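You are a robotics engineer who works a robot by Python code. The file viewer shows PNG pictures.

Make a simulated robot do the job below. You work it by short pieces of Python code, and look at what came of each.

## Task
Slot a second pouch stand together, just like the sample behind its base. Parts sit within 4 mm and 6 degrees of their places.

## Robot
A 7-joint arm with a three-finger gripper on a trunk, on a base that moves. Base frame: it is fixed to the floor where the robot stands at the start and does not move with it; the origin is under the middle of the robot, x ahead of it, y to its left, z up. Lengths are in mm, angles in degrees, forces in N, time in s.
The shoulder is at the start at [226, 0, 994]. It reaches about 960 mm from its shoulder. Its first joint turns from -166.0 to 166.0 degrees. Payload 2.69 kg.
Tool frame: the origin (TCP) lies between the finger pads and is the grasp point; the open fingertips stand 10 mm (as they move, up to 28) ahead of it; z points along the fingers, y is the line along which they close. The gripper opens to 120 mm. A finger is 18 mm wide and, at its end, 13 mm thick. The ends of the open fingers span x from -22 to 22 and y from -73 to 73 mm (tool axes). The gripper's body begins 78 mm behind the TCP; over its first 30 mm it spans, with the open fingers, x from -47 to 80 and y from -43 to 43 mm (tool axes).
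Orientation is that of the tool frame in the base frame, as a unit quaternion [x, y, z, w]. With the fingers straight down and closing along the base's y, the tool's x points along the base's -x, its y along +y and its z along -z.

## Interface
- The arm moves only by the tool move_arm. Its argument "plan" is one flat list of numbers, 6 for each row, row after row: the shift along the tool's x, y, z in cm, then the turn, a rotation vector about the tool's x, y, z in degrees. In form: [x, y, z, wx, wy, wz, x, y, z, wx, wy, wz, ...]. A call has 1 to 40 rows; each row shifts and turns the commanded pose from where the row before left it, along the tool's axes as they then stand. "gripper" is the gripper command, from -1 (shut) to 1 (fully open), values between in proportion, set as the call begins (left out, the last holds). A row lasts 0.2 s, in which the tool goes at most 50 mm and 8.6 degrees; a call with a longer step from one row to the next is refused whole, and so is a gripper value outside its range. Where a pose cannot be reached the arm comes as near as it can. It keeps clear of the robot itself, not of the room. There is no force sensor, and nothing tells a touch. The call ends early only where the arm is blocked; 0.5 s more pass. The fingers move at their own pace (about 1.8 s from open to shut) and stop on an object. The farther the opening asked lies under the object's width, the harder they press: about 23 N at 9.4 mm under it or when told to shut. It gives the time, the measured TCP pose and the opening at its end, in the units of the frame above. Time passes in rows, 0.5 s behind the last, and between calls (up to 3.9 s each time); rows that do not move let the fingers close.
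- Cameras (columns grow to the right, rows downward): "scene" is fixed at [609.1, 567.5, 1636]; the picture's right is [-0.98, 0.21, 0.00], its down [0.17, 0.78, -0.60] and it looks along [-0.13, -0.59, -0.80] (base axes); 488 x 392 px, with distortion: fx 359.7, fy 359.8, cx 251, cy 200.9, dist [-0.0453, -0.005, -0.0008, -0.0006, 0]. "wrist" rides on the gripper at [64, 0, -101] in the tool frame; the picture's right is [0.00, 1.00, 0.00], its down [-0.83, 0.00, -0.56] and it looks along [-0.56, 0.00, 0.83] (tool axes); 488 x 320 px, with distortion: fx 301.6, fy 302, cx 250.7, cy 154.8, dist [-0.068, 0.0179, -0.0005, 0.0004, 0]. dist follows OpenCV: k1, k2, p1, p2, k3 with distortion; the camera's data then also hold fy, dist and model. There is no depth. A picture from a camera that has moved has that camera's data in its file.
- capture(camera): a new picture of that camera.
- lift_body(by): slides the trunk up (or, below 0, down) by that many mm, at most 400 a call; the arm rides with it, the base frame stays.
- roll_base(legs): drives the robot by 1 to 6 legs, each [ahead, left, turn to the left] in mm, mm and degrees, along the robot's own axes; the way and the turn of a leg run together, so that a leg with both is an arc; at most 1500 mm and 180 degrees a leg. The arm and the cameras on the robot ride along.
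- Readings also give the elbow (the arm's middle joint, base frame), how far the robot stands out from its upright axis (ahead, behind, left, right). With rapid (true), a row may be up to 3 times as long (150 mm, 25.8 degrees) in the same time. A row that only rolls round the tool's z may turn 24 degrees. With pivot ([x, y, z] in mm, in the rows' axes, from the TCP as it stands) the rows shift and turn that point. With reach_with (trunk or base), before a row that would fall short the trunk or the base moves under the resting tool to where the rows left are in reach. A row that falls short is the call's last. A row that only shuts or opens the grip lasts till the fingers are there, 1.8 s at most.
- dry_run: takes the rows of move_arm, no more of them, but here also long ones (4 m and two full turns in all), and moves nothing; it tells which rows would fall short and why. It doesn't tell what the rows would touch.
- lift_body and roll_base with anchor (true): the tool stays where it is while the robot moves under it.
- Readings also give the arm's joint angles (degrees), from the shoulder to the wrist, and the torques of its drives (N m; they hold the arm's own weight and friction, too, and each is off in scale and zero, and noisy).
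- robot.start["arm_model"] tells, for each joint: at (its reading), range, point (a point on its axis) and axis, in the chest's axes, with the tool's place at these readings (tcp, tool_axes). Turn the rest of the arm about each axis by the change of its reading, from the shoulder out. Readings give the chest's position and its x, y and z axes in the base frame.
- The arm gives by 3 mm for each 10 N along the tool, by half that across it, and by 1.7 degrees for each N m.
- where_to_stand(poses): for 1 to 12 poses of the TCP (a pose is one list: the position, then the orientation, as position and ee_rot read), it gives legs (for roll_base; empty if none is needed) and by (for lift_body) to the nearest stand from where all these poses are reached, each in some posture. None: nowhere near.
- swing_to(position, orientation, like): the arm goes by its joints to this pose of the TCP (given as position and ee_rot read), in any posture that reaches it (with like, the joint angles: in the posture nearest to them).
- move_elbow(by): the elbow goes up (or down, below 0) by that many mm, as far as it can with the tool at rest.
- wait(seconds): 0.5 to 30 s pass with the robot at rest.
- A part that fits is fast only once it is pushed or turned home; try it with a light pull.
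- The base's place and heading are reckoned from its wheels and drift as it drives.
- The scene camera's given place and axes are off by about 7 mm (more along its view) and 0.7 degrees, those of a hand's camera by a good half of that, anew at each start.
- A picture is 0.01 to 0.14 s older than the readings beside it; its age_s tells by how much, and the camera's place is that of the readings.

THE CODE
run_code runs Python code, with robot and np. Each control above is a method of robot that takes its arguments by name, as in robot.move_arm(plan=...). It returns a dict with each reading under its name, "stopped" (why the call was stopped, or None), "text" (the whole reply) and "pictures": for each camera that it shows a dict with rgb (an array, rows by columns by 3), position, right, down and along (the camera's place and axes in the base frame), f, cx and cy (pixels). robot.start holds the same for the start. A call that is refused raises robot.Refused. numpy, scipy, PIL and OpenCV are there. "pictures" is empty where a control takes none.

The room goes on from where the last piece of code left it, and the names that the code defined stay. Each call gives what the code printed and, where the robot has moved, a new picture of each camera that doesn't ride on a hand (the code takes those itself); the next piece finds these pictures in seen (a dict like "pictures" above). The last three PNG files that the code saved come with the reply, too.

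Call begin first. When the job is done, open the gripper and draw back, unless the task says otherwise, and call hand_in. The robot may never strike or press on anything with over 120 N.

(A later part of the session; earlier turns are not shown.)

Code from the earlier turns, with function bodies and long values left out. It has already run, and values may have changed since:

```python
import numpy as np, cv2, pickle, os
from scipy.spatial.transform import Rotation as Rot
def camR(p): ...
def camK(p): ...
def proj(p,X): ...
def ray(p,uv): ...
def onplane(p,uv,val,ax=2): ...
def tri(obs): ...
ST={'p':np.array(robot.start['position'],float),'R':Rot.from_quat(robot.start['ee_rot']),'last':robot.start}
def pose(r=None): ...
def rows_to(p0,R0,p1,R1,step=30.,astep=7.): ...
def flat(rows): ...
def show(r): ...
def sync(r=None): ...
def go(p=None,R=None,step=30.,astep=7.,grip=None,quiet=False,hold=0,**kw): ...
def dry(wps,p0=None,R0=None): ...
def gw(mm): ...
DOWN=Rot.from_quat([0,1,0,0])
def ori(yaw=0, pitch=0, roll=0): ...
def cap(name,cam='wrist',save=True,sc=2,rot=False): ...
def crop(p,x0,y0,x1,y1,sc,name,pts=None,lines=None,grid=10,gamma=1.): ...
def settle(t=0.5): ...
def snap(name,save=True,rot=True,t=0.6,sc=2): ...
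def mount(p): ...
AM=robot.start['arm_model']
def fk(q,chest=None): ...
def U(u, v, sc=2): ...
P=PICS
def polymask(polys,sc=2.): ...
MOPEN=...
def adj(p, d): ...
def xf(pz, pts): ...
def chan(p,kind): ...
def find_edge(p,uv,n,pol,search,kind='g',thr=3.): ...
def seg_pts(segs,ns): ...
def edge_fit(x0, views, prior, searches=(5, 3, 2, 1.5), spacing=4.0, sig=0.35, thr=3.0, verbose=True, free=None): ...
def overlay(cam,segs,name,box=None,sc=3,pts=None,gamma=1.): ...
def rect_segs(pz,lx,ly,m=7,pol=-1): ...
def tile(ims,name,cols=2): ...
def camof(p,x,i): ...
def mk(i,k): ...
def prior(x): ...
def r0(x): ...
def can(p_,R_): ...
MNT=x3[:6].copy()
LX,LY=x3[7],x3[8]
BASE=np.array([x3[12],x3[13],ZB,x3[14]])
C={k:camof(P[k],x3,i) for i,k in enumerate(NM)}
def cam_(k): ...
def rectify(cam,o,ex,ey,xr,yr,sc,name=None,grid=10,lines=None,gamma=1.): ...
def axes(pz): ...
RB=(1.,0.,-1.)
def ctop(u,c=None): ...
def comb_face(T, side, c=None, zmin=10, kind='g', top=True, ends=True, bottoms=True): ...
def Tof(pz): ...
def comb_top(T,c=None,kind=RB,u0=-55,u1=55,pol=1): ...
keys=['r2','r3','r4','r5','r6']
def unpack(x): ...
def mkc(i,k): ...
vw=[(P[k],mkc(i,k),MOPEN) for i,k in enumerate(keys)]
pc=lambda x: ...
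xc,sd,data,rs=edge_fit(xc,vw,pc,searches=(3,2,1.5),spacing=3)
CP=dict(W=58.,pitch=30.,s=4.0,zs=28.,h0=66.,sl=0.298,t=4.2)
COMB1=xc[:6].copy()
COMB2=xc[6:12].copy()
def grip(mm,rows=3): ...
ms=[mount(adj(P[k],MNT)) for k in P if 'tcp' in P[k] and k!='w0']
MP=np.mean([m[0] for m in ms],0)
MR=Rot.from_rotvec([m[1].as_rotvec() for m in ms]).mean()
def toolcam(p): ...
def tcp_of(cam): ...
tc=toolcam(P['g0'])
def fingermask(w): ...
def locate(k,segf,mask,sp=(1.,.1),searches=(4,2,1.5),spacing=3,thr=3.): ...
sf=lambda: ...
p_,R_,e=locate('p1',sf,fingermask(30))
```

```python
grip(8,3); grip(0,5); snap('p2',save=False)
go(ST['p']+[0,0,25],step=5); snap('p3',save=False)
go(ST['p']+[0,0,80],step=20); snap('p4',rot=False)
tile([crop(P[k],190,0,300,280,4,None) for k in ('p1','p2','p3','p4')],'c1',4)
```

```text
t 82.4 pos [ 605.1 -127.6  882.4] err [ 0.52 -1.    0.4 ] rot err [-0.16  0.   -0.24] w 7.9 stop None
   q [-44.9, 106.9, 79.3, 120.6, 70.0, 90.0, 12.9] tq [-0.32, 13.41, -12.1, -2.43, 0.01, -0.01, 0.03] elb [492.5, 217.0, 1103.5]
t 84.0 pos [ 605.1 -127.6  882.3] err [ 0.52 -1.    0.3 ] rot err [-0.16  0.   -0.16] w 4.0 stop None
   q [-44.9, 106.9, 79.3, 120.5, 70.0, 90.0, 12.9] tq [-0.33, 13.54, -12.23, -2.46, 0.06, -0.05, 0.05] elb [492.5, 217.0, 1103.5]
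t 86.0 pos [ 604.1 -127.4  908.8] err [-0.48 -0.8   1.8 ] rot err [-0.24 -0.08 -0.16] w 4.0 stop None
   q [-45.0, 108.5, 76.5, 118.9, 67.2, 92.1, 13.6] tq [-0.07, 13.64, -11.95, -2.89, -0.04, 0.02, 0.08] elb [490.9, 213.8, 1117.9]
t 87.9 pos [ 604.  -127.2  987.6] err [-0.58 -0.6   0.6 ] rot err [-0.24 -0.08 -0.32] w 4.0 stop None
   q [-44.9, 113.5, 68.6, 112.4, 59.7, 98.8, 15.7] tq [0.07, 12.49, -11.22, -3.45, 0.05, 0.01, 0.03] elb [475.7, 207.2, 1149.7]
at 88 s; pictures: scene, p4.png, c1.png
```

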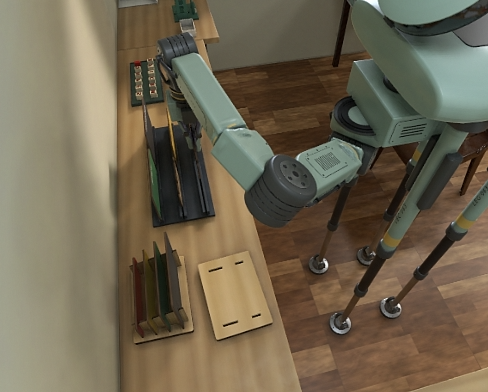

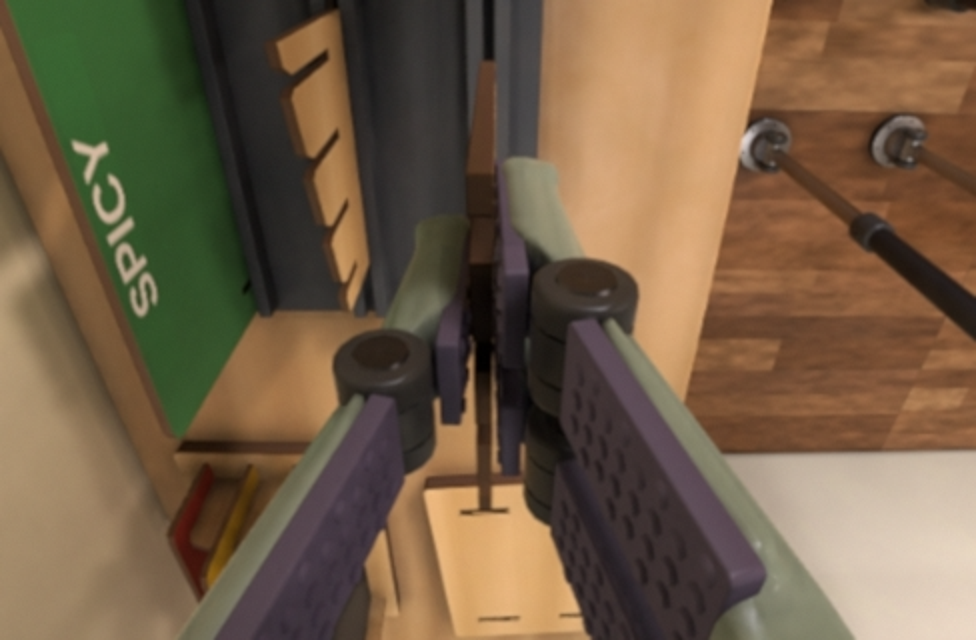

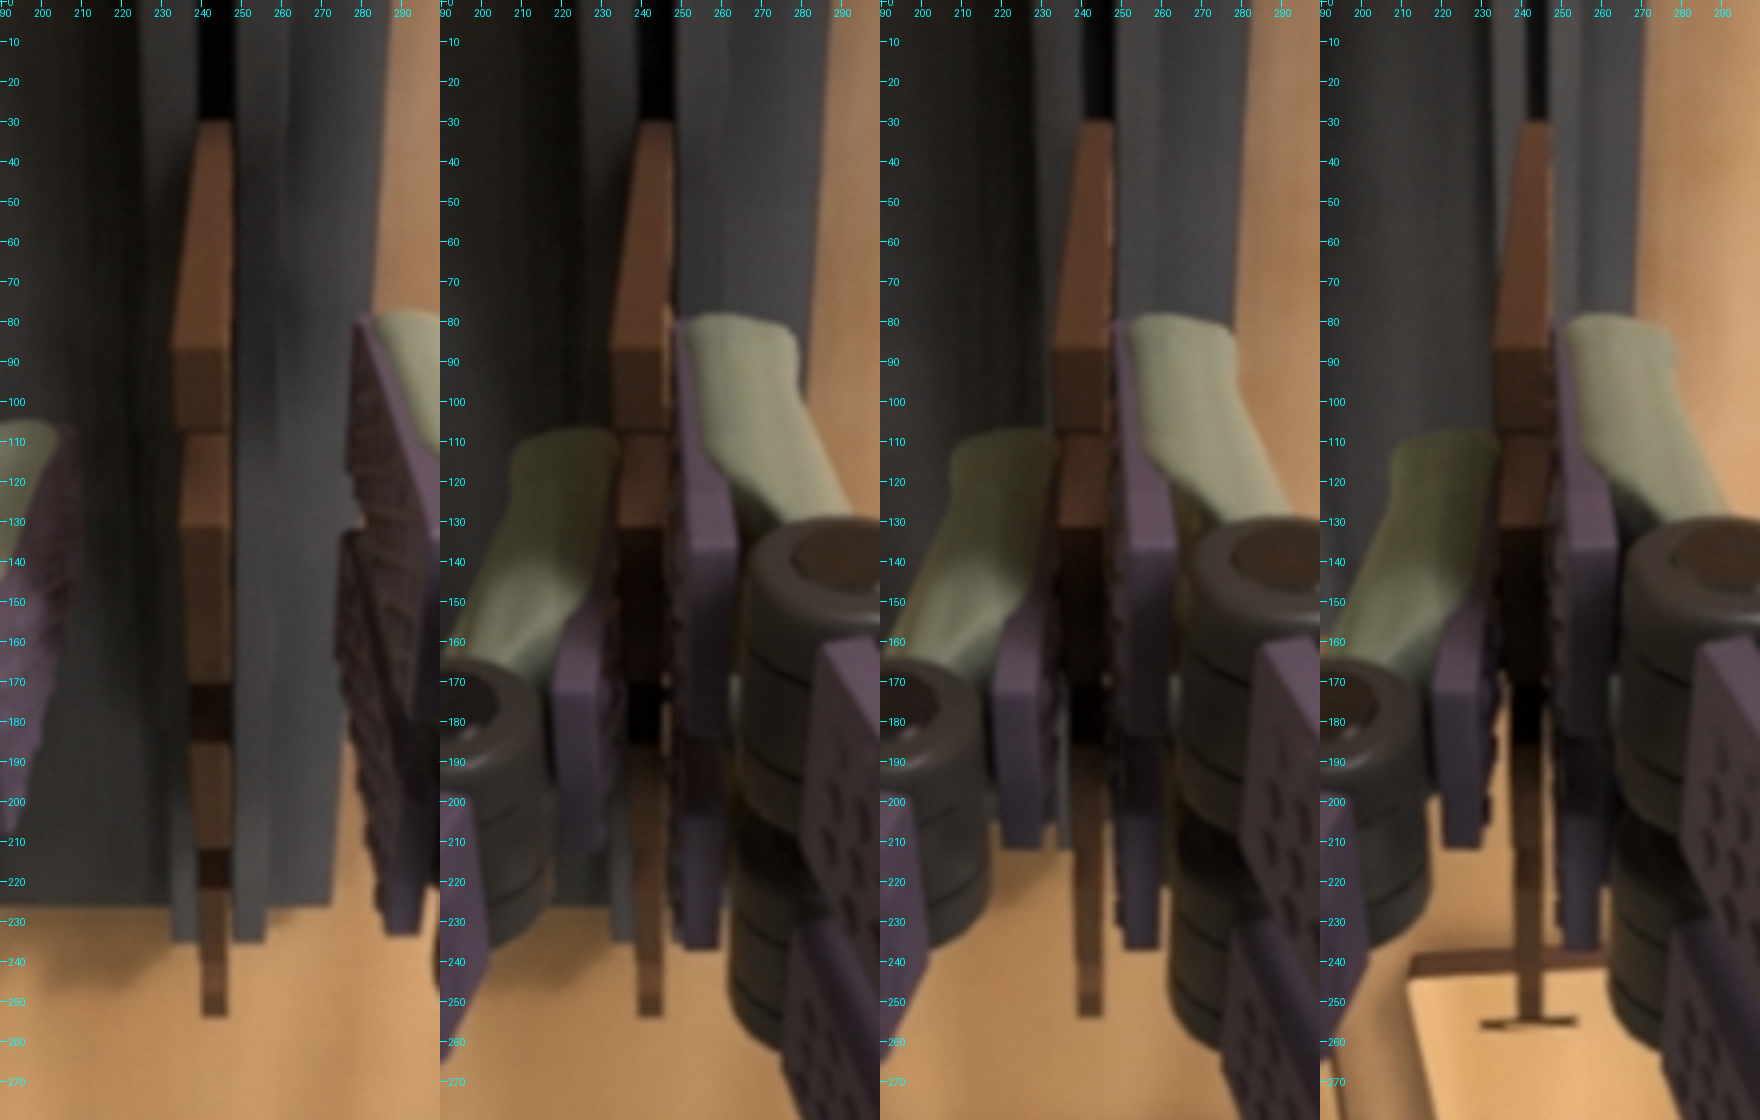

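```python
go([560,-60,1030],ori(45),step=25)
go([540,100,1040],ori(0),step=25)
for p_,R_ in [([560,280,1150],ori(0,0,45)),([560,280,1120],ori(0,0,35)),([560,260,1080],ori(0,0,25)),([560,260,1040],ori(0,0,20)),([560,260,1040],ori(0,0,0))]:
    if can(p_,R_): go(p_,R_,step=25); break
settle(); s=cap('sc1',cam='scene',save=False); snap('p5',rot=False)
uv=proj(s,ST['p'])[0].astype(int); print(uv)
crop(s,uv[0]-70,uv[1]-50,uv[0]+70,min(391,uv[1]+70),8,'c1')
```

```text
t 90.3 pos [ 557.9  -60.7 1030.6] err [-2.1 -0.7  0.6] rot err [-0.17 -0.19  0.03] w 4.0 stop None
   q [-55.5, 110.4, 56.1, 117.7, 54.8, 107.3, 61.0] tq [0.04, 12.66, -9.92, -3.84, -0.06, 0.08, -0.01] elb [438.1, 255.5, 1137.8]
t 92.0 pos [ 539.5  100.5 1037.7] err [-0.5  0.5 -2.3] rot err [ 0.   -0.23 -0.11] w 4.0 stop None
   q [-82.8, 108.9, 53.5, 117.9, 54.2, 110.1, 132.1] tq [-0.73, 12.65, -9.93, -3.45, 0.06, 0.07, 0.02] elb [294.6, 326.4, 1127.9]
would fall short: row 1, 2 (row 1: the arm would meet the robot's body; short by 66.0 mm and 15.0 degrees; another posture of the arm reaches the last pose; with reach_with the robot looks for a place from which the rows are in reach)
would fall short: row 1, 2 (row 1: the arm would meet the robot's body; short by 51.0 mm and 9.0 degrees; another posture of the arm reaches the last pose; with reach_with the robot looks for a place from which the rows are in reach)
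would fall short: row 1, 2 (row 1: the arm would meet the robot's body; short by 18.0 mm and 3.0 degrees; another posture of the arm reaches the last pose; with reach_with the robot looks for a place from which the rows are in reach)
t 93.9 pos [ 561.4  259.5 1039.3] err [ 1.4 -0.5 -0.7] rot err [-0.08  0.13 -0.09] w 4.0 stop None
   q [-90.6, 112.1, 61.6, 110.9, 76.9, 115.3, 156.3] tq [-0.71, 13.58, -10.84, -2.95, 0.43, 0.13, 0.01] elb [254.3, 328.7, 1143.3]
[241 260]
at 95 s; pictures: scene, p5.png, c1.png
```

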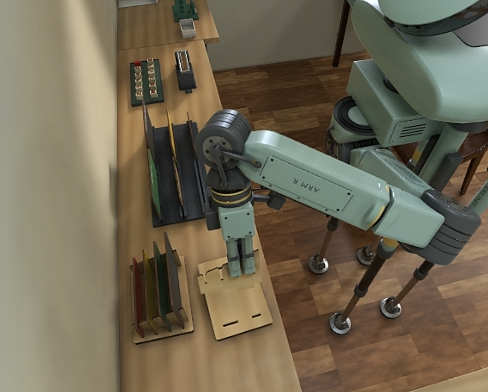

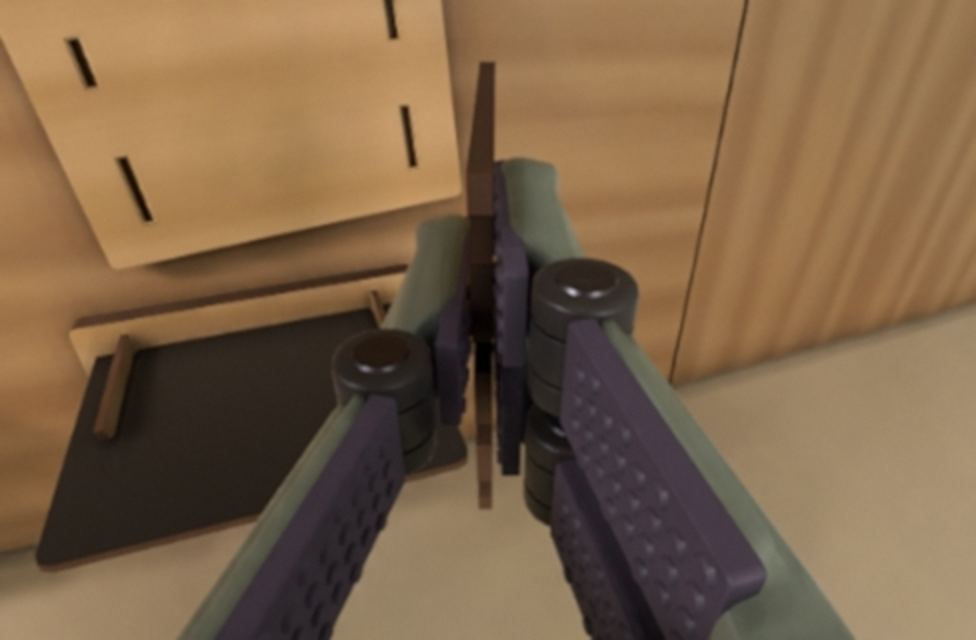

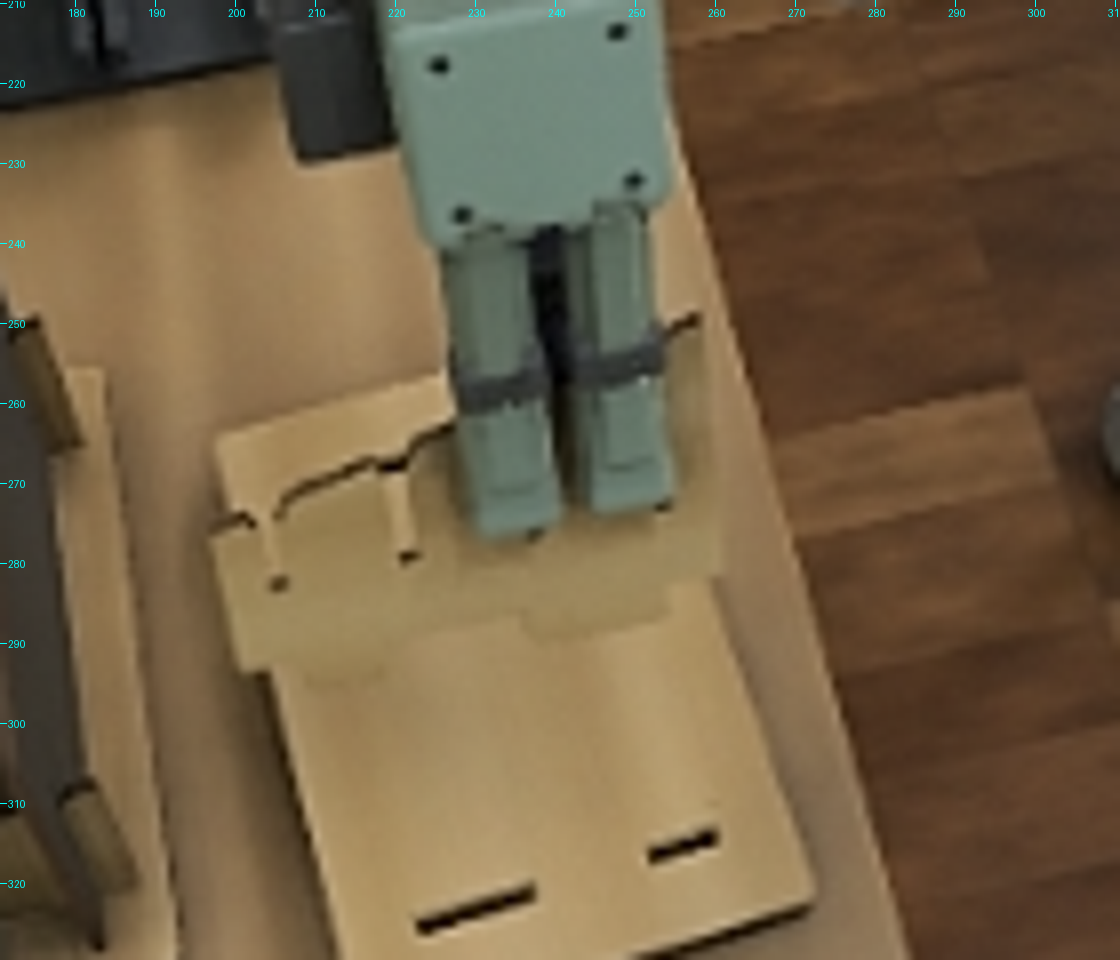

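```python
def M4(p,R):
    M=np.eye(4); M[:3,:3]=R.as_matrix(); M[:3,3]=p; return M
def Mof(pz):
    R=Rot.from_euler('z',pz[3],degrees=True)
    if len(pz)>4: R=R*Rot.from_rotvec(np.radians([pz[4],pz[5],0]))
    return M4(pz[:3],R)
def TM(M): return lambda q: M[:3,:3]@np.array(q,float)+M[:3,3]
def dM(d): return M4(d[:3],Rot.from_rotvec(np.radians(d[3:6])))
def pr(M): return M[:3,3].copy(),Rot.from_matrix(M[:3,:3])
H1=np.linalg.inv(M4(*tcp_of(C['p1'])))@Mof(COMB1)   # comb in tool frame before closing
print(H1)
def comb_edgeon(T,z0,t,c=CP):
    W=c['W']; h=t/2; s=[]
    for sd in (1,-1):
        s.append((T((W,sd*h,z0+2)),T((W,sd*h,ctop(W)-35)),-sd,'g'))
        s.append((T((-W+1,sd*h,ctop(-W+1))),T((-49,sd*h,ctop(-49))),-sd,'g'))
        s.append((T((-39,sd*h,ctop(-39))),T((-20,sd*h,ctop(-20))),-sd,'g'))
    s.append((T((W,-.8,z0)),T((W,.8,z0)),0,'g'))
    s.append((T((-W,-.8,ctop(-W))),T((-W,.8,ctop(-W))),0,'g'))
    s.append((T((W,-.8,ctop(W))),T((W,.8,ctop(W))),0,'g'))
    return [(a,b,0,k) for a,b,_,k in s]
def inhand(k,H,z0=0,fixz=False,show_=True):
    tc=toolcam(P[k]); f=lambda x:(tc,comb_edgeon(TM(H@dM(x[:6])),x[6],x[7]))
    x,sd,data,rs=edge_fit(np.r_[np.zeros(6),z0,4],[(P[k],f,None)],lambda x:np.r_[x[:6]/[.4,1,.4,1,.15,1],(x[6]-z0)/(0.01 if fixz else 5),(x[7]-4)/.3],searches=(4,2,1.5),spacing=2,thr=1.5)
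    Hn=H@dM(x[:6]); print('d',x,'sd',sd)
    print('tabs in tool frame',TM(Hn)((44,0,-10)),TM(Hn)((-44,0,-10)),'top',TM(Hn)((22,0,70)))
    if show_: tile([overlay(*f(x),None,box=(215,15,275,135),sc=8,pts=data[0][2]),overlay(*f(x),None,box=(215,150,275,270),sc=8,pts=data[0][2])],'c2',2)
    return Hn,x[6]
H1b,z0=inhand('p5',H1)
for p_,R_ in [([440,250,1000],ori(0,0,15)),([460,230,1000],ori(0,0,10))]:
    if can(p_,R_): go(p_,R_,step=25); break
settle(); s=cap('sc2',cam='scene',save=False)
Mw=M4(*pose())@H1b
rectify(s,Mw[:3,3],Mw[:3,0],Mw[:3,2],(-90,90),(-40,110),6,'c1',lines=[[(-58,48.7),(-58,0),(-44,0),(-44,-11),(-24,-11),(-24,0),(10,0),(10,-11),(44,-11),(44,0),(58,0),(58,83.3)]])
```

```text
[[  1.    -0.     0.   -22.45]
 [ -0.    -1.     0.     0.22]
 [  0.    -0.    -1.    65.4 ]
 [  0.     0.     0.     1.  ]]
fit n/rms [(72, 0.23)]
d [-0.36  0.35 -0.01 -0.18 -0.05 -0.47  6.26  3.74] sd [0.25 0.15 0.38 0.18 0.12 0.07 1.49 0.07]
tabs in tool frame [21.16  0.03 75.53] [-66.84  -0.28  75.27] top [-0.61 -0.04 -4.54]
t 96.6 pos [439.7 249.  999. ] err [-0.3 -1.  -1. ] rot err [-0.07  0.14 -0.21] w 4.0 stop None
   q [-113.3, 107.8, 54.1, 129.8, 66.5, 109.9, 157.5] tq [-0.04, 11.81, -9.14, -4.02, 0.25, 0.2, 0.02] elb [117.1, 322.2, 1121.3]
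at 97 s; pictures: scene, c2.png, c1.png
```

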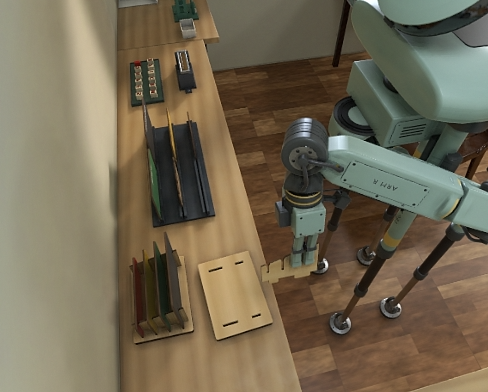

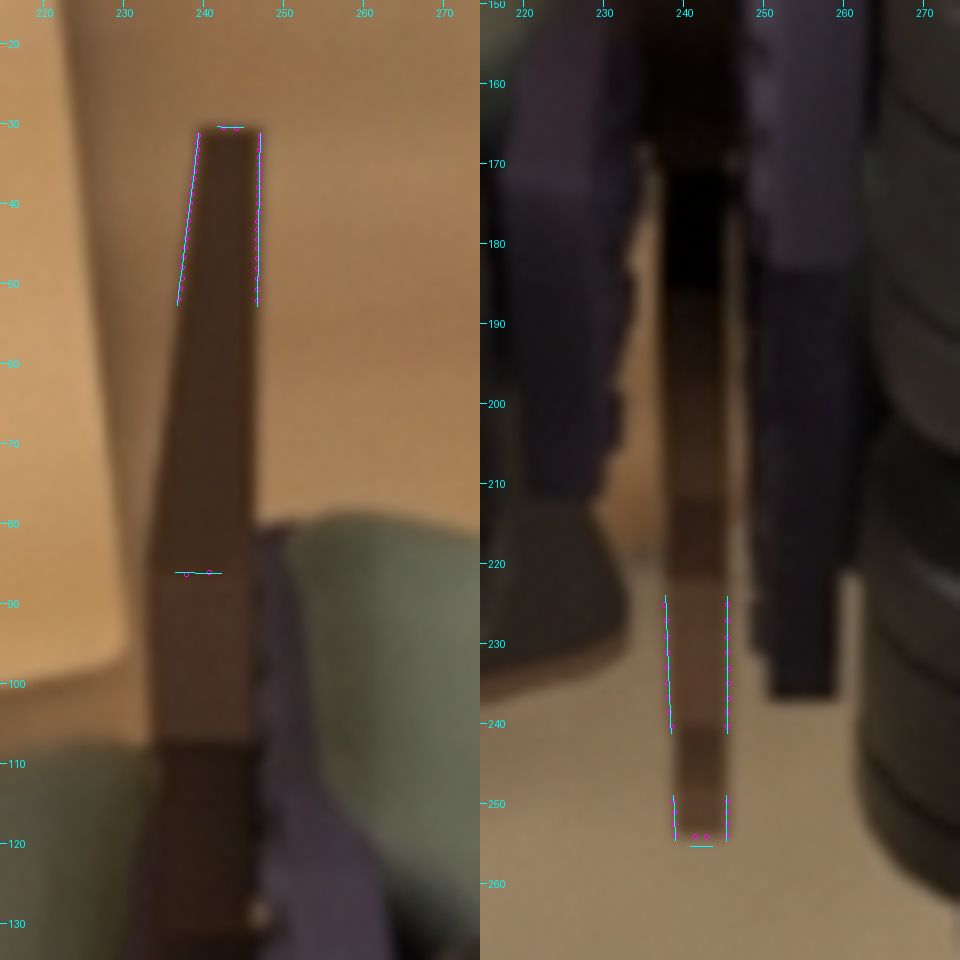

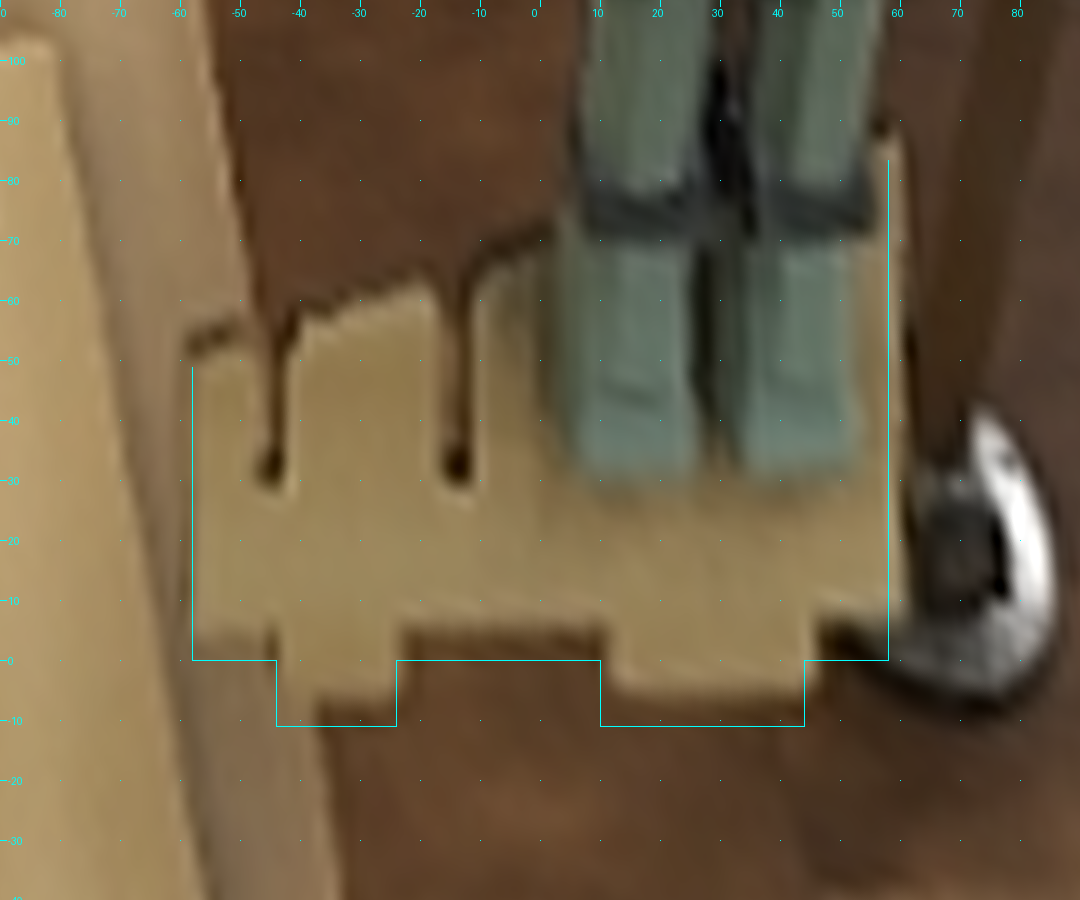

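```python
Z0=4.5
MHOLD=fingermask(4).copy(); MHOLD[0:270,225:258]=1
def base_segs(pz): return rect_segs(pz,LX,LY)
def see_base(k,mask,searches=(6,3,1.5),extra=None,name='c1',upd=True,outline=base_segs):
    global BASE
    B0=BASE.copy()
    def f(x):
        pz=B0+[x[6],x[7],0,x[8]]
        return adj(P[k],MNT+x[:6]),outline(pz)+(extra(pz) if extra else [])
    x,sd,data,rs=edge_fit(np.zeros(9),[(P[k],f,mask)],lambda x:x/[.6,.6,.6,.06,.06,.06,10,10,3],searches=searches,spacing=3,thr=1.5)
    B=B0+[x[6],x[7],0,x[8]]; cam=f(x)[0]; C[k]=cam; P[k]['base']=B
    print(k,'base',B,'shift',x[6:],'cam',x[:6],'edges',np.bincount(data[0][4]))
    if name: overlay(*f(x),name,sc=2,pts=data[0][2])
    if upd: BASE=B
    return M4(*tcp_of(cam)),B
def part_err(Mt,B,H,Mloc):
    # pose of the held part relative to its place (base axes)
    E=np.linalg.inv(Mof(B))@Mt@H; p=E[:3,3]-Mloc[:3,3]; r=Rot.from_matrix(E[:3,:3]@Mloc[:3,:3].T).as_rotvec(degrees=True)
    print('   part vs place: shift',p,'turn',r); return p,r
def aim(Mt,B,H,Mloc,dz,gain=1.):
    # command that brings the part dz above its place, given the seen tool pose Mt
    Md=Mof(B)@M4([0,0,dz],Rot.identity())@Mloc@np.linalg.inv(H); pd,Rd=pr(Md); pt,Rt=pr(Mt)
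    return ST['p']+(pd-pt), Rot.from_rotvec((Rd*Rt.inv()).as_rotvec()*gain)*ST['R']
def jac(q):
    chest=np.array(ST['last']['chest position']); R=np.eye(3);t=np.zeros(3);A=[];Pt=[]
    for i in range(7):
        a=np.array(AM['axis'][i],float);a/=np.linalg.norm(a);c=np.array(AM['point'][i],float)
        A.append(R@a);Pt.append(R@c+t); Ri=Rot.from_rotvec(a*np.radians(q[i]-AM['at'][i])).as_matrix(); t=R@(c-Ri@c)+t; R=R@Ri
    e=R@np.array(AM['tcp'])+t
    return np.array([np.cross(a,(e-p)/1000) for a,p in zip(A,Pt)])
def force(r,r0):
    J=jac(r['joint angles']); d=np.subtract(r['joint torques'],r0['joint torques']); w=1/np.array([.4,.5,.4,.3,.08,.08,.08])
    return -np.linalg.lstsq(J*w[:,None],d*w,rcond=None)[0]
LOCA=M4([0,70,-Z0],Rot.identity()); LOCB=M4([0,-70,-Z0],Rot.identity())
go([560,260,1020],ori(0),step=25)
go([570,280,1020],ori(90)); go([580,293,1020],ori(184.5))
pd,Rd=pr(Mof(BASE)@M4([0,0,50],Rot.identity())@LOCA@np.linalg.inv(H1b)); print(pd,(Rd*DOWN.inv()).as_euler('xyz',degrees=True))
go(pd,Rd,step=15); snap('i1',save=False)
Mt,B=see_base('i1',MHOLD); part_err(Mt,B,H1b,LOCA)
```

```text
t 98.5 pos [ 561.5  257.2 1019.9] err [ 1.5 -2.8 -0.1] rot err [ 0.    0.11 -0.11] w 4.0 stop None
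   q [-94.4, 109.5, 64.6, 104.3, 63.5, 108.1, 161.4] tq [-0.62, 14.3, -12.16, -2.59, 0.08, -0.04, -0.01] elb [232.9, 337.0, 1129.3]
t 101.4 pos [ 571.3  279.1 1020.6] err [ 1.3 -0.9  0.6] rot err [ 0.16 -0.    0.  ] w 4.0 stop None
   q [-94.9, 112.4, 68.1, 100.5, 63.1, 105.7, 76.2] tq [-0.63, 14.86, -12.25, -2.67, 0.01, -0.05, 0.05] elb [230.8, 326.2, 1144.2]
t 104.6 pos [ 581.4  292.3 1021.6] err [ 1.4 -0.7  1.6] rot err [-0.12  0.11 -0.14] w 4.0 stop None
   q [-93.0, 111.7, 68.9, 97.0, 64.6, 106.7, -16.3] tq [-0.01, 15.88, -12.02, -2.81, -0.03, -0.06, 0.03] elb [244.1, 329.7, 1139.3]
[593.76 294.38 922.49] [   0.      0.16 -175.23]
t 106.5 pos [594.5 292.4 923.4] err [ 0.74 -1.98  0.91] rot err [ 0.24 -0.28 -0.07] w 4.0 stop None
   q [-93.1, 104.9, 76.9, 104.3, 72.5, 98.2, -19.0] tq [-0.47, 15.51, -13.54, -2.18, 0.06, -0.07, 0.02] elb [241.0, 348.8, 1095.4]
fit n/rms [(115, 0.08)]
i1 base [576.7  222.72 811.52   4.6 ] shift [-0.08 -0.12  0.03] cam [-0.   -0.03  0.05 -0.02 -0.   -0.  ] edges [34 33 20 28]
   part vs place: shift [ 1.03 -0.56 50.02] turn [-0.07 -0.21 -0.17]
at 107 s; pictures: scene, c1.png
```

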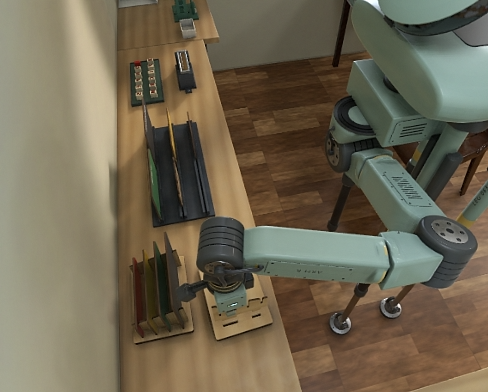

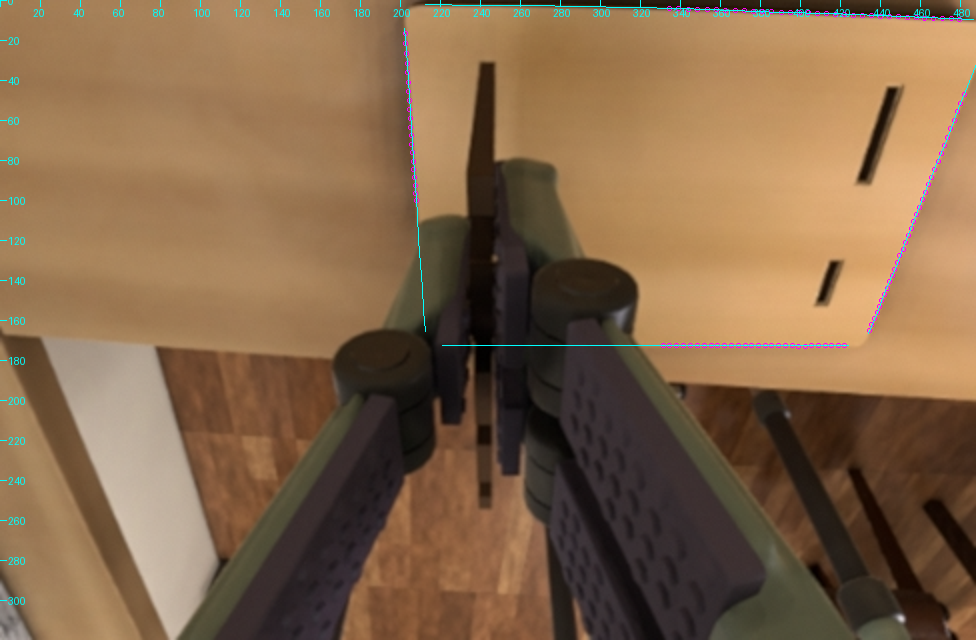

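```python
go(*aim(Mt,B,H1b,LOCA,22),step=8); snap('i2',save=False)
Mt,B=see_base('i2',MHOLD,name=None); part_err(Mt,B,H1b,LOCA)
go(*aim(Mt,B,H1b,LOCA,15),step=3); snap('i3',save=False)
Mt,B=see_base('i3',MHOLD); part_err(Mt,B,H1b,LOCA)
_=inhand('i3',H1b,z0=z0,show_=False)
```

```text
t 108.3 pos [594.9 294.1 894.7] err [ 1.97 -0.76  0.32] rot err [ 0.07 -0.39 -0.36] w 4.0 stop None
   q [-93.4, 102.9, 79.3, 105.9, 74.7, 96.3, -19.2] tq [-0.63, 16.05, -13.5, -1.57, -0.01, -0.08, 0.0] elb [238.9, 347.4, 1079.9]
fit n/rms [(108, 0.11)]
i2 base [576.15 224.12 811.52   4.52] shift [-0.54  1.4  -0.07] cam [ 0.01 -0.45  0.68  0.03 -0.01 -0.01] edges [19 46 16 27]
   part vs place: shift [ 0.78 -0.23 22.22] turn [ 0.03 -0.11 -0.13]
t 109.7 pos [594.5 294.4 888.8] err [ 2.24 -0.73  1.68] rot err [ 0.2   0.08 -0.49] w 4.0 stop None
   q [-93.4, 102.6, 80.0, 106.3, 75.1, 96.1, -19.3] tq [-0.56, 15.54, -13.08, -1.6, 0.07, -0.06, 0.03] elb [242.1, 350.3, 1080.1]
fit n/rms [(102, 0.11)]
i3 base [577.55 223.56 811.52   4.57] shift [ 1.4  -0.56  0.05] cam [ 0.   -0.8   1.19  0.03 -0.02 -0.02] edges [15 44 16 27]
   part vs place: shift [-0.89  0.28 16.09] turn [ 0.27  0.34 -0.18]
fit n/rms [(65, 0.12)]
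d [-0.32  0.05  0.11  0.04 -0.05 -0.01  5.1   3.72] sd [0.25 0.17 0.38 0.21 0.12 0.08 1.43 0.08]
tabs in tool frame [20.85 -0.03 75.38] [-67.15  -0.35  75.21] top [-0.99 -0.05 -4.66]
at 110 s; pictures: scene, c1.png
```

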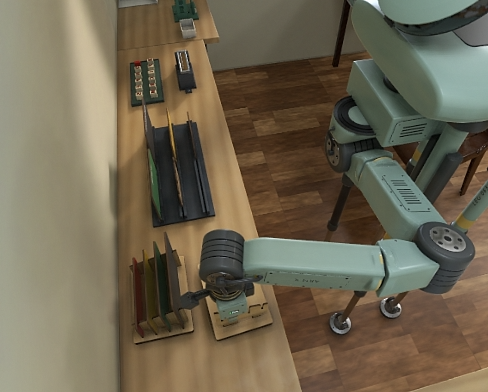

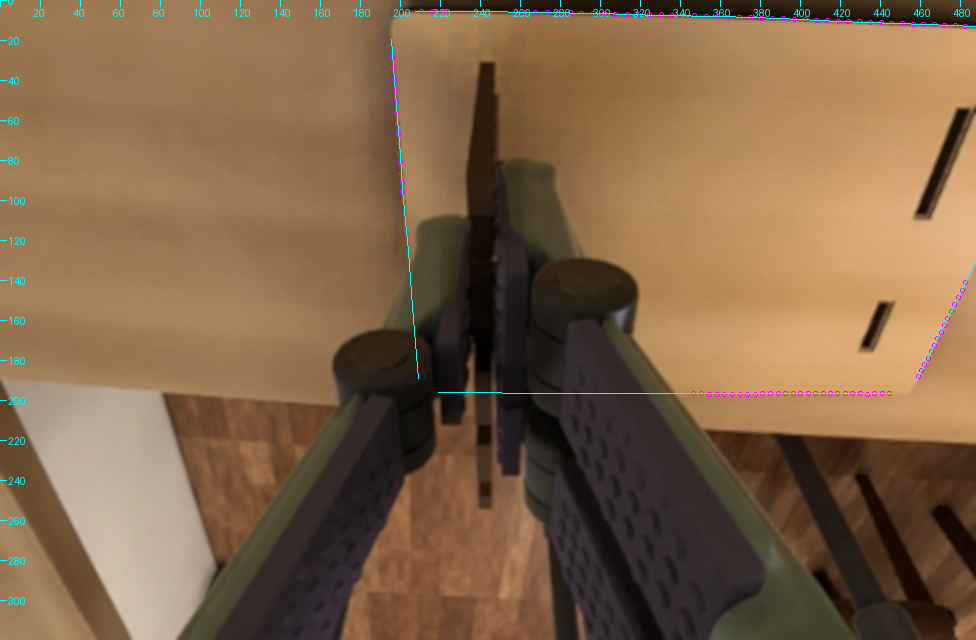

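```python
cnt=[0]
def look(H,Mloc,mask=None,name=None,**kw):
    cnt[0]+=1; k='v%d'%cnt[0]; snap(k,save=False,t=0.5)
    Mt,B=see_base(k,MHOLD if mask is None else mask,name=name,**kw); p,r=part_err(Mt,B,H,Mloc); return Mt,B,p,r,k
def nudge(B,H,dp,dr,**kw):
    # shift the part's origin by dp and turn it by dr (base axes)
    Rb=Rot.from_euler('z',B[3],degrees=True); dR=Rot.from_rotvec(Rb.apply(np.radians(dr))); o=ST['R'].apply(H[:3,3])
    return go(ST['p']+Rb.apply(dp)+o-dR.apply(o),dR*ST['R'],**kw)
p,r=part_err(Mt,B,H1b,LOCA)
for it in range(4):
    nudge(B,H1b,np.array([-p[0],-p[1],0])*.8+[0,0,(14.5-p[2])*.8],-r*.4,quiet=True)
    Mt,B,p,r,k=look(H1b,LOCA)
    if np.abs(p[:2]).max()<.3 and np.abs(r).max()<.3: break
R0=ST['last']; show(R0)
```

```text
part vs place: shift [-0.89  0.28 16.09] turn [ 0.27  0.34 -0.18]
fit n/rms [(101, 0.1)]
v1 base [577.37 223.63 811.52   4.51] shift [-0.18  0.07 -0.06] cam [ 0.   -0.56  0.83  0.03 -0.01 -0.01] edges [15 44 16 26]
   part vs place: shift [ 0.04 -0.21 14.92] turn [0.26 0.34 0.35]
fit n/rms [(100, 0.1)]
v2 base [577.01 222.31 811.52   4.58] shift [-0.37 -1.32  0.07] cam [-0.   -0.34  0.52  0.02 -0.01 -0.01] edges [15 44 15 26]
   part vs place: shift [ 0.53 -0.19 13.64] turn [ 0.11 -0.16 -0.16]
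fit n/rms [(102, 0.1)]
v3 base [576.79 223.56 811.52   4.53] shift [-0.22  1.26 -0.05] cam [ 0.   -0.23  0.34  0.01 -0.01 -0.01] edges [16 44 16 26]
   part vs place: shift [ 0.01 -0.05 13.86] turn [-0.44  0.04  0.34]
fit n/rms [(100, 0.09)]
v4 base [575.97 223.48 811.52   4.49] shift [-0.82 -0.09 -0.04] cam [-0.    0.02 -0.03  0.    0.    0.  ] edges [15 44 15 26]
   part vs place: shift [ 0.16  0.56 14.97] turn [ 0.14 -0.04 -0.16]
t 114.1 pos [593.1 295.4 887.9] err [0.86 0.09 1.09] rot err [ 0.17 -0.27 -0.36] w 4.0 stop None
   q [-93.6, 102.4, 79.9, 106.4, 75.3, 95.6, -19.2] tq [-0.21, 15.54, -13.17, -1.75, 0.02, -0.02, 0.03] elb [237.5, 353.5, 1078.6]
at 114 s; pictures: scene
```

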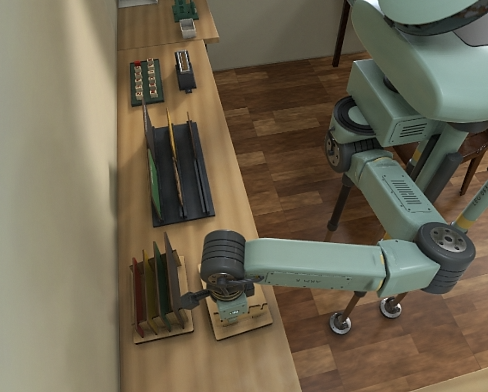

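```python
nudge(B,H1b,[-.1,-.25,0],[0,0,0],quiet=True)
def down(dz,H,Mloc,R0,name=None,**kw):
    go(ST['p']+[0,0,-dz],step=1.5,quiet=True)
    Mt,B,p,r,k=look(H,Mloc,name=name,**kw)
    print('   cmd z',round(ST['p'][2],1),'read',ST['last']['position'],'F',force(ST['last'],R0),'w',ST['last']['width'])
    return Mt,B,p,r,k
Mt,B,p,r,k=down(2,H1b,LOCA,R0); R0=ST['last']
for i in range(2):
    Mt,B,p,r,k=down(3,H1b,LOCA,R0,name='c1')
```

```text
fit n/rms [(98, 0.11)]
v5 base [576.87 221.76 811.52   4.58] shift [ 0.9  -1.71  0.09] cam [-0.01 -0.31  0.47  0.01 -0.01 -0.  ] edges [14 43 15 26]
   part vs place: shift [ 0.02 -0.02 12.9 ] turn [-0.06 -0.16 -0.15]
   cmd z 884.8 read [593.0, 293.5, 885.7] F [ 0.09  0.01 -0.78] w 4.0
fit n/rms [(99, 0.13)]
v6 base [577.49 223.21 811.52   4.57] shift [ 0.62  1.45 -0.01] cam [ 0.01 -0.28  0.43  0.01 -0.   -0.  ] edges [14 43 16 26]
   part vs place: shift [ 0.09 -0.08 12.32] turn [ 0.13 -0.18 -0.17]
   cmd z 881.8 read [593.4, 293.4, 884.5] F [-0.16  0.06  6.03] w 4.0
fit n/rms [(98, 0.09)]
v7 base [577.45 223.26 811.52   4.57] shift [-0.04  0.06 -0.01] cam [ 0.   -0.27  0.4   0.01 -0.01 -0.  ] edges [14 43 15 26]
   part vs place: shift [ 0.12 -0.01 12.29] turn [ 0.2  -0.21 -0.16]
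   cmd z 878.8 read [593.4, 293.4, 884.4] F [-0.44  0.17 13.99] w 4.0
at 118 s; pictures: scene, c1.png
```

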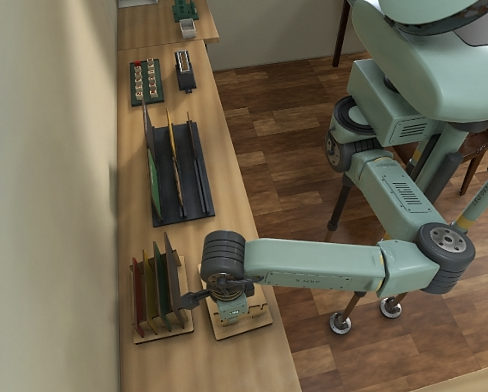

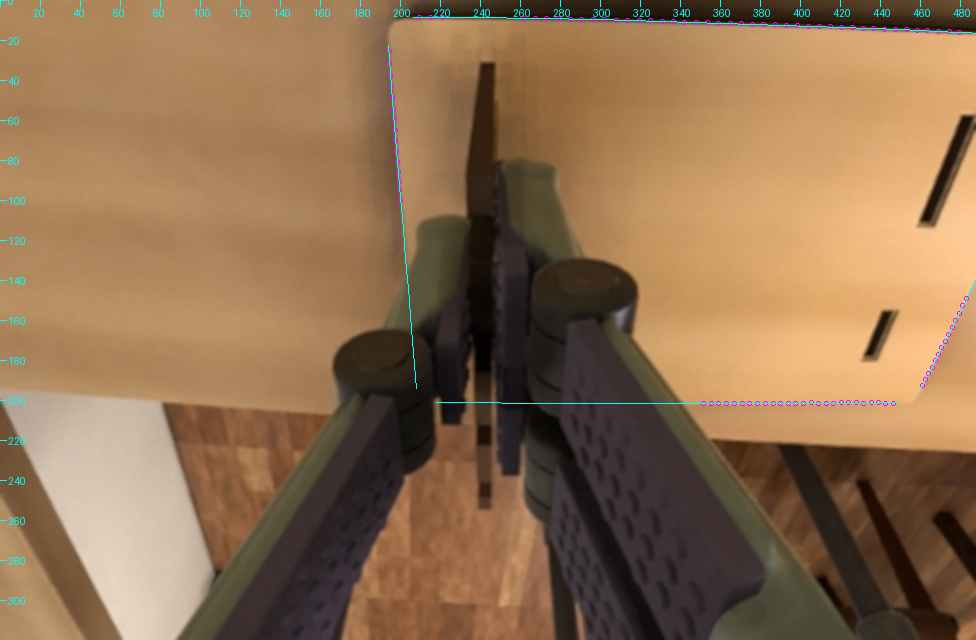

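```python
go(ST['p']+[0,0,7.5],step=2,quiet=True)
Mt,B,p,r,k=look(H1b,LOCA)
def peck(dx,dy,H,Mloc,ztop,depth=3.5,**kw):
    global Mt,B,p,r,k
    nudge(B,H,[dx-p[0],dy-p[1],ztop+1.2-p[2]],-r*.2,quiet=True,step=2)
    R0=ST['last']; z=ST['p'].copy()
    go(z+[0,0,-depth],step=1,quiet=True)
    Mt,B,p,r,k=look(H,Mloc,**kw); F=force(ST['last'],R0); print('   PECK',dx,dy,'F',F)
    if p[2]<ztop-1.5: return True
    go(z,step=2,quiet=True); Mt,B,p,r,k=look(H,Mloc,**kw); return False
for dx in (.7,-.7,1.4,-1.4):
    if peck(dx,0,H1b,LOCA,12.3,depth=4): print('in'); break
```

```text
fit n/rms [(102, 0.13)]
v8 base [575.68 222.89 811.52   4.52] shift [-1.77 -0.37 -0.05] cam [ 0.   -0.25  0.36  0.02 -0.   -0.  ] edges [15 44 17 26]
   part vs place: shift [-0.13 -1.05 14.44] turn [ 0.18 -0.08 -0.17]
fit n/rms [(97, 0.1)]
v9 base [577.12 222.09 811.52   4.47] shift [ 1.44 -0.81 -0.05] cam [-0.   -0.23  0.36  0.01 -0.   -0.  ] edges [13 43 15 26]
   part vs place: shift [ 0.41  0.67 12.24] turn [ 0.12 -0.22 -0.18]
   PECK 0.7 0 F [0.2  0.07 4.93]
fit n/rms [(98, 0.11)]
v10 base [575.46 222.15 811.52   4.62] shift [-1.66  0.06  0.15] cam [-0.    0.49 -0.75 -0.02  0.02  0.01] edges [14 43 15 26]
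   part vs place: shift [ 0.3   0.61 14.16] turn [ 0.14 -0.09 -0.16]
fit n/rms [(98, 0.12)]
v11 base [576.34 222.94 811.52   4.55] shift [ 0.88  0.79 -0.06] cam [ 0.    0.04 -0.06 -0.    0.01  0.01] edges [13 43 16 26]
   part vs place: shift [-0.07 -0.09 10.58] turn [ 0.22 -0.26 -0.17]
   PECK -0.7 0 F [1.89 0.45 4.43]
in
at 125 s; pictures: scene
```

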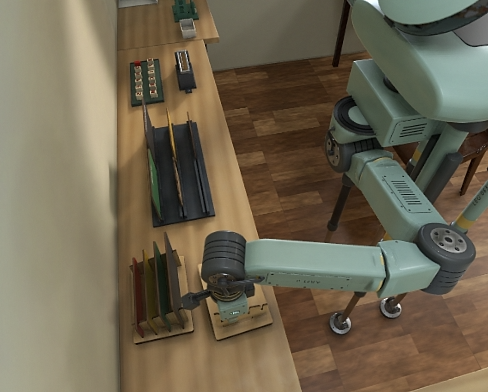

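```python
show(ST['last'])
for i in range(3):
    Mt,B,p,r,k=down(2,H1b,LOCA,R0,name='c1')
    if force(ST['last'],R0)[2]>14: break
```

```text
t 124.6 pos [592.9 293.4 883.6] err [ 0.91 -2.18  2.9 ] rot err [ 0.24 -0.3  -0.42] w 4.0 stop None
   q [-93.8, 102.2, 80.3, 107.0, 75.8, 95.1, -19.5] tq [-0.76, 14.77, -10.99, -1.13, -0.18, 0.32, 0.04] elb [239.0, 355.2, 1075.6]
fit n/rms [(96, 0.1)]
v12 base [576.34 222.86 811.52   4.59] shift [ 0.   -0.08  0.04] cam [-0.    0.02 -0.03 -0.    0.    0.  ] edges [12 43 16 25]
   part vs place: shift [ 0.43 -0.03 10.03] turn [ 0.18 -0.27 -0.22]
   cmd z 878.7 read [594.4, 294.2, 883.5] F [ 2.41 -0.09  9.41] w 4.0
fit n/rms [(92, 0.13)]
v13 base [576.22 222.98 811.52   4.74] shift [-0.11  0.12  0.15] cam [ 0.   -0.   -0.    0.01  0.    0.  ] edges [10 41 16 25]
   part vs place: shift [ 0.55 -0.18  4.14] turn [ 0.07 -0.1  -0.33]
   cmd z 876.7 read [593.9, 293.1, 877.4] F [0.03 0.42 0.4 ] w 4.0
fit n/rms [(91, 0.1)]
v14 base [574.98 221.76 811.52   4.85] shift [-1.25 -1.21  0.11] cam [-0.   -0.63  0.95  0.03 -0.02 -0.01] edges [ 9 41 16 25]
   part vs place: shift [ 0.63 -0.17  2.26] turn [ 0.14 -0.14 -0.35]
   cmd z 874.7 read [593.3, 293.9, 875.9] F [0.05 0.19 0.64] w 4.0
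at 128 s; pictures: scene, c1.png
```

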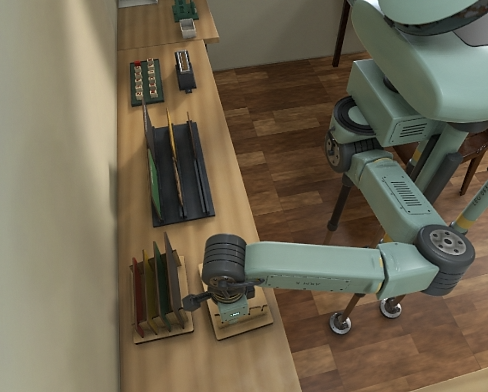

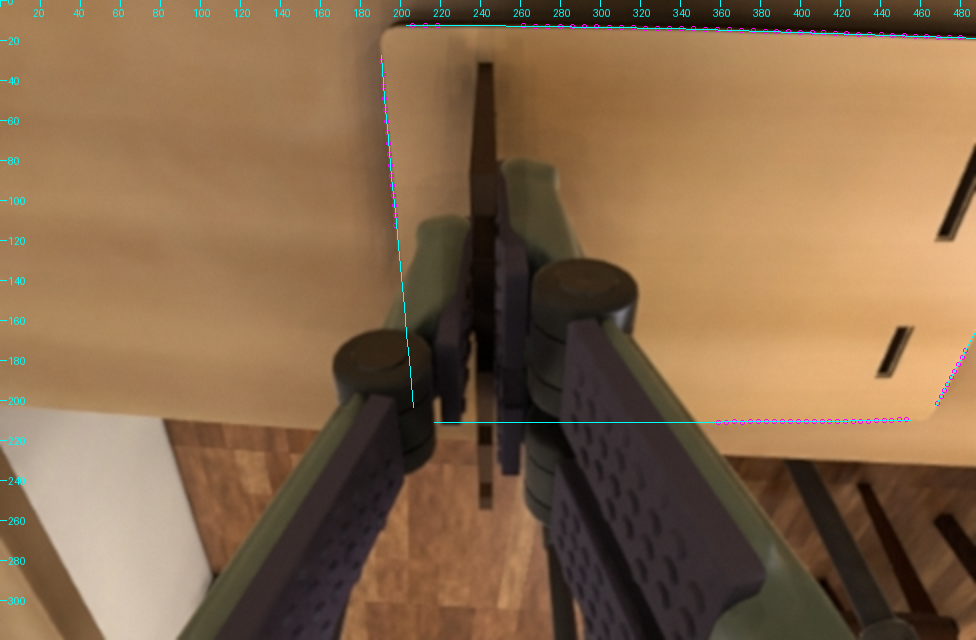

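```python
for i in range(5):
    Mt,B,p,r,k=down(2,H1b,LOCA,R0,name=None)
    if force(ST['last'],R0)[2]>17: break
Hx,_=inhand(k,H1b,z0=z0,show_=False); part_err(Mt,B,Hx,LOCA)
tile([crop(P[q],200,0,290,280,4,None,gamma=.7) for q in ('v5','v7','v11','v14',k)],'c1',5)
```

```text
fit n/rms [(91, 0.12)]
v15 base [575.27 221.88 811.52   4.66] shift [ 0.29  0.12 -0.19] cam [-0.    0.1  -0.15 -0.    0.01  0.01] edges [ 9 41 16 25]
   part vs place: shift [ 1.09 -0.23  2.02] turn [ 0.22 -0.11 -0.29]
   cmd z 872.7 read [594.0, 293.8, 874.4] F [-1.13  0.59  3.16] w 4.0
fit n/rms [(89, 0.11)]
v16 base [575.78 222.4  811.52   4.75] shift [0.51 0.52 0.09] cam [ 0.    0.21 -0.32 -0.01  0.01  0.01] edges [ 8 41 15 25]
   part vs place: shift [1.15 0.26 1.97] turn [ 0.14 -0.28 -0.3 ]
   cmd z 870.7 read [593.7, 293.7, 875.1] F [-0.82 -0.45 10.96] w 4.0
fit n/rms [(89, 0.11)]
v17 base [575.77 222.33 811.52   4.76] shift [-0.   -0.06  0.01] cam [-0.    0.22 -0.33 -0.01  0.01  0.01] edges [ 8 41 15 25]
   part vs place: shift [1.16 0.28 1.97] turn [ 0.23 -0.28 -0.3 ]
   cmd z 868.7 read [593.7, 293.6, 875.1] F [-0.64  0.09 14.17] w 4.0
fit n/rms [(89, 0.1)]
v18 base [575.08 222.44 811.52   4.7 ] shift [-0.7   0.1  -0.05] cam [ 0.   -0.27  0.4   0.01 -0.   -0.  ] edges [ 8 41 15 25]
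   part vs place: shift [1.14 0.24 1.86] turn [ 0.24 -0.23 -0.29]
   cmd z 866.7 read [593.7, 293.5, 875.1] F [-0.6   0.14 16.47] w 4.0
fit n/rms [(90, 0.13)]
v19 base [574.72 222.98 811.52   4.7 ] shift [-0.36  0.54  0.  ] cam [ 0.   -0.22  0.33  0.01  0.    0.  ] edges [ 8 41 16 25]
   part vs place: shift [1.05 0.02 1.39] turn [ 0.09 -0.14 -0.27]
   cmd z 864.7 read [593.1, 293.2, 874.3] F [ 1.31  0.24 23.22] w 4.0
fit n/rms [(72, 0.14)]
d [-0.27  0.31 -0.06  0.36 -0.1   0.02  5.66  3.79] sd [0.25 0.15 0.35 0.18 0.12 0.07 1.4  0.07]
tabs in tool frame [20.91 -0.36 75.51] [-67.09  -0.64  75.41] top [-1.    0.08 -4.51]
   part vs place: shift [0.79 0.33 1.33] turn [ 0.45 -0.24 -0.25]
at 133 s; pictures: scene, c1.png
```

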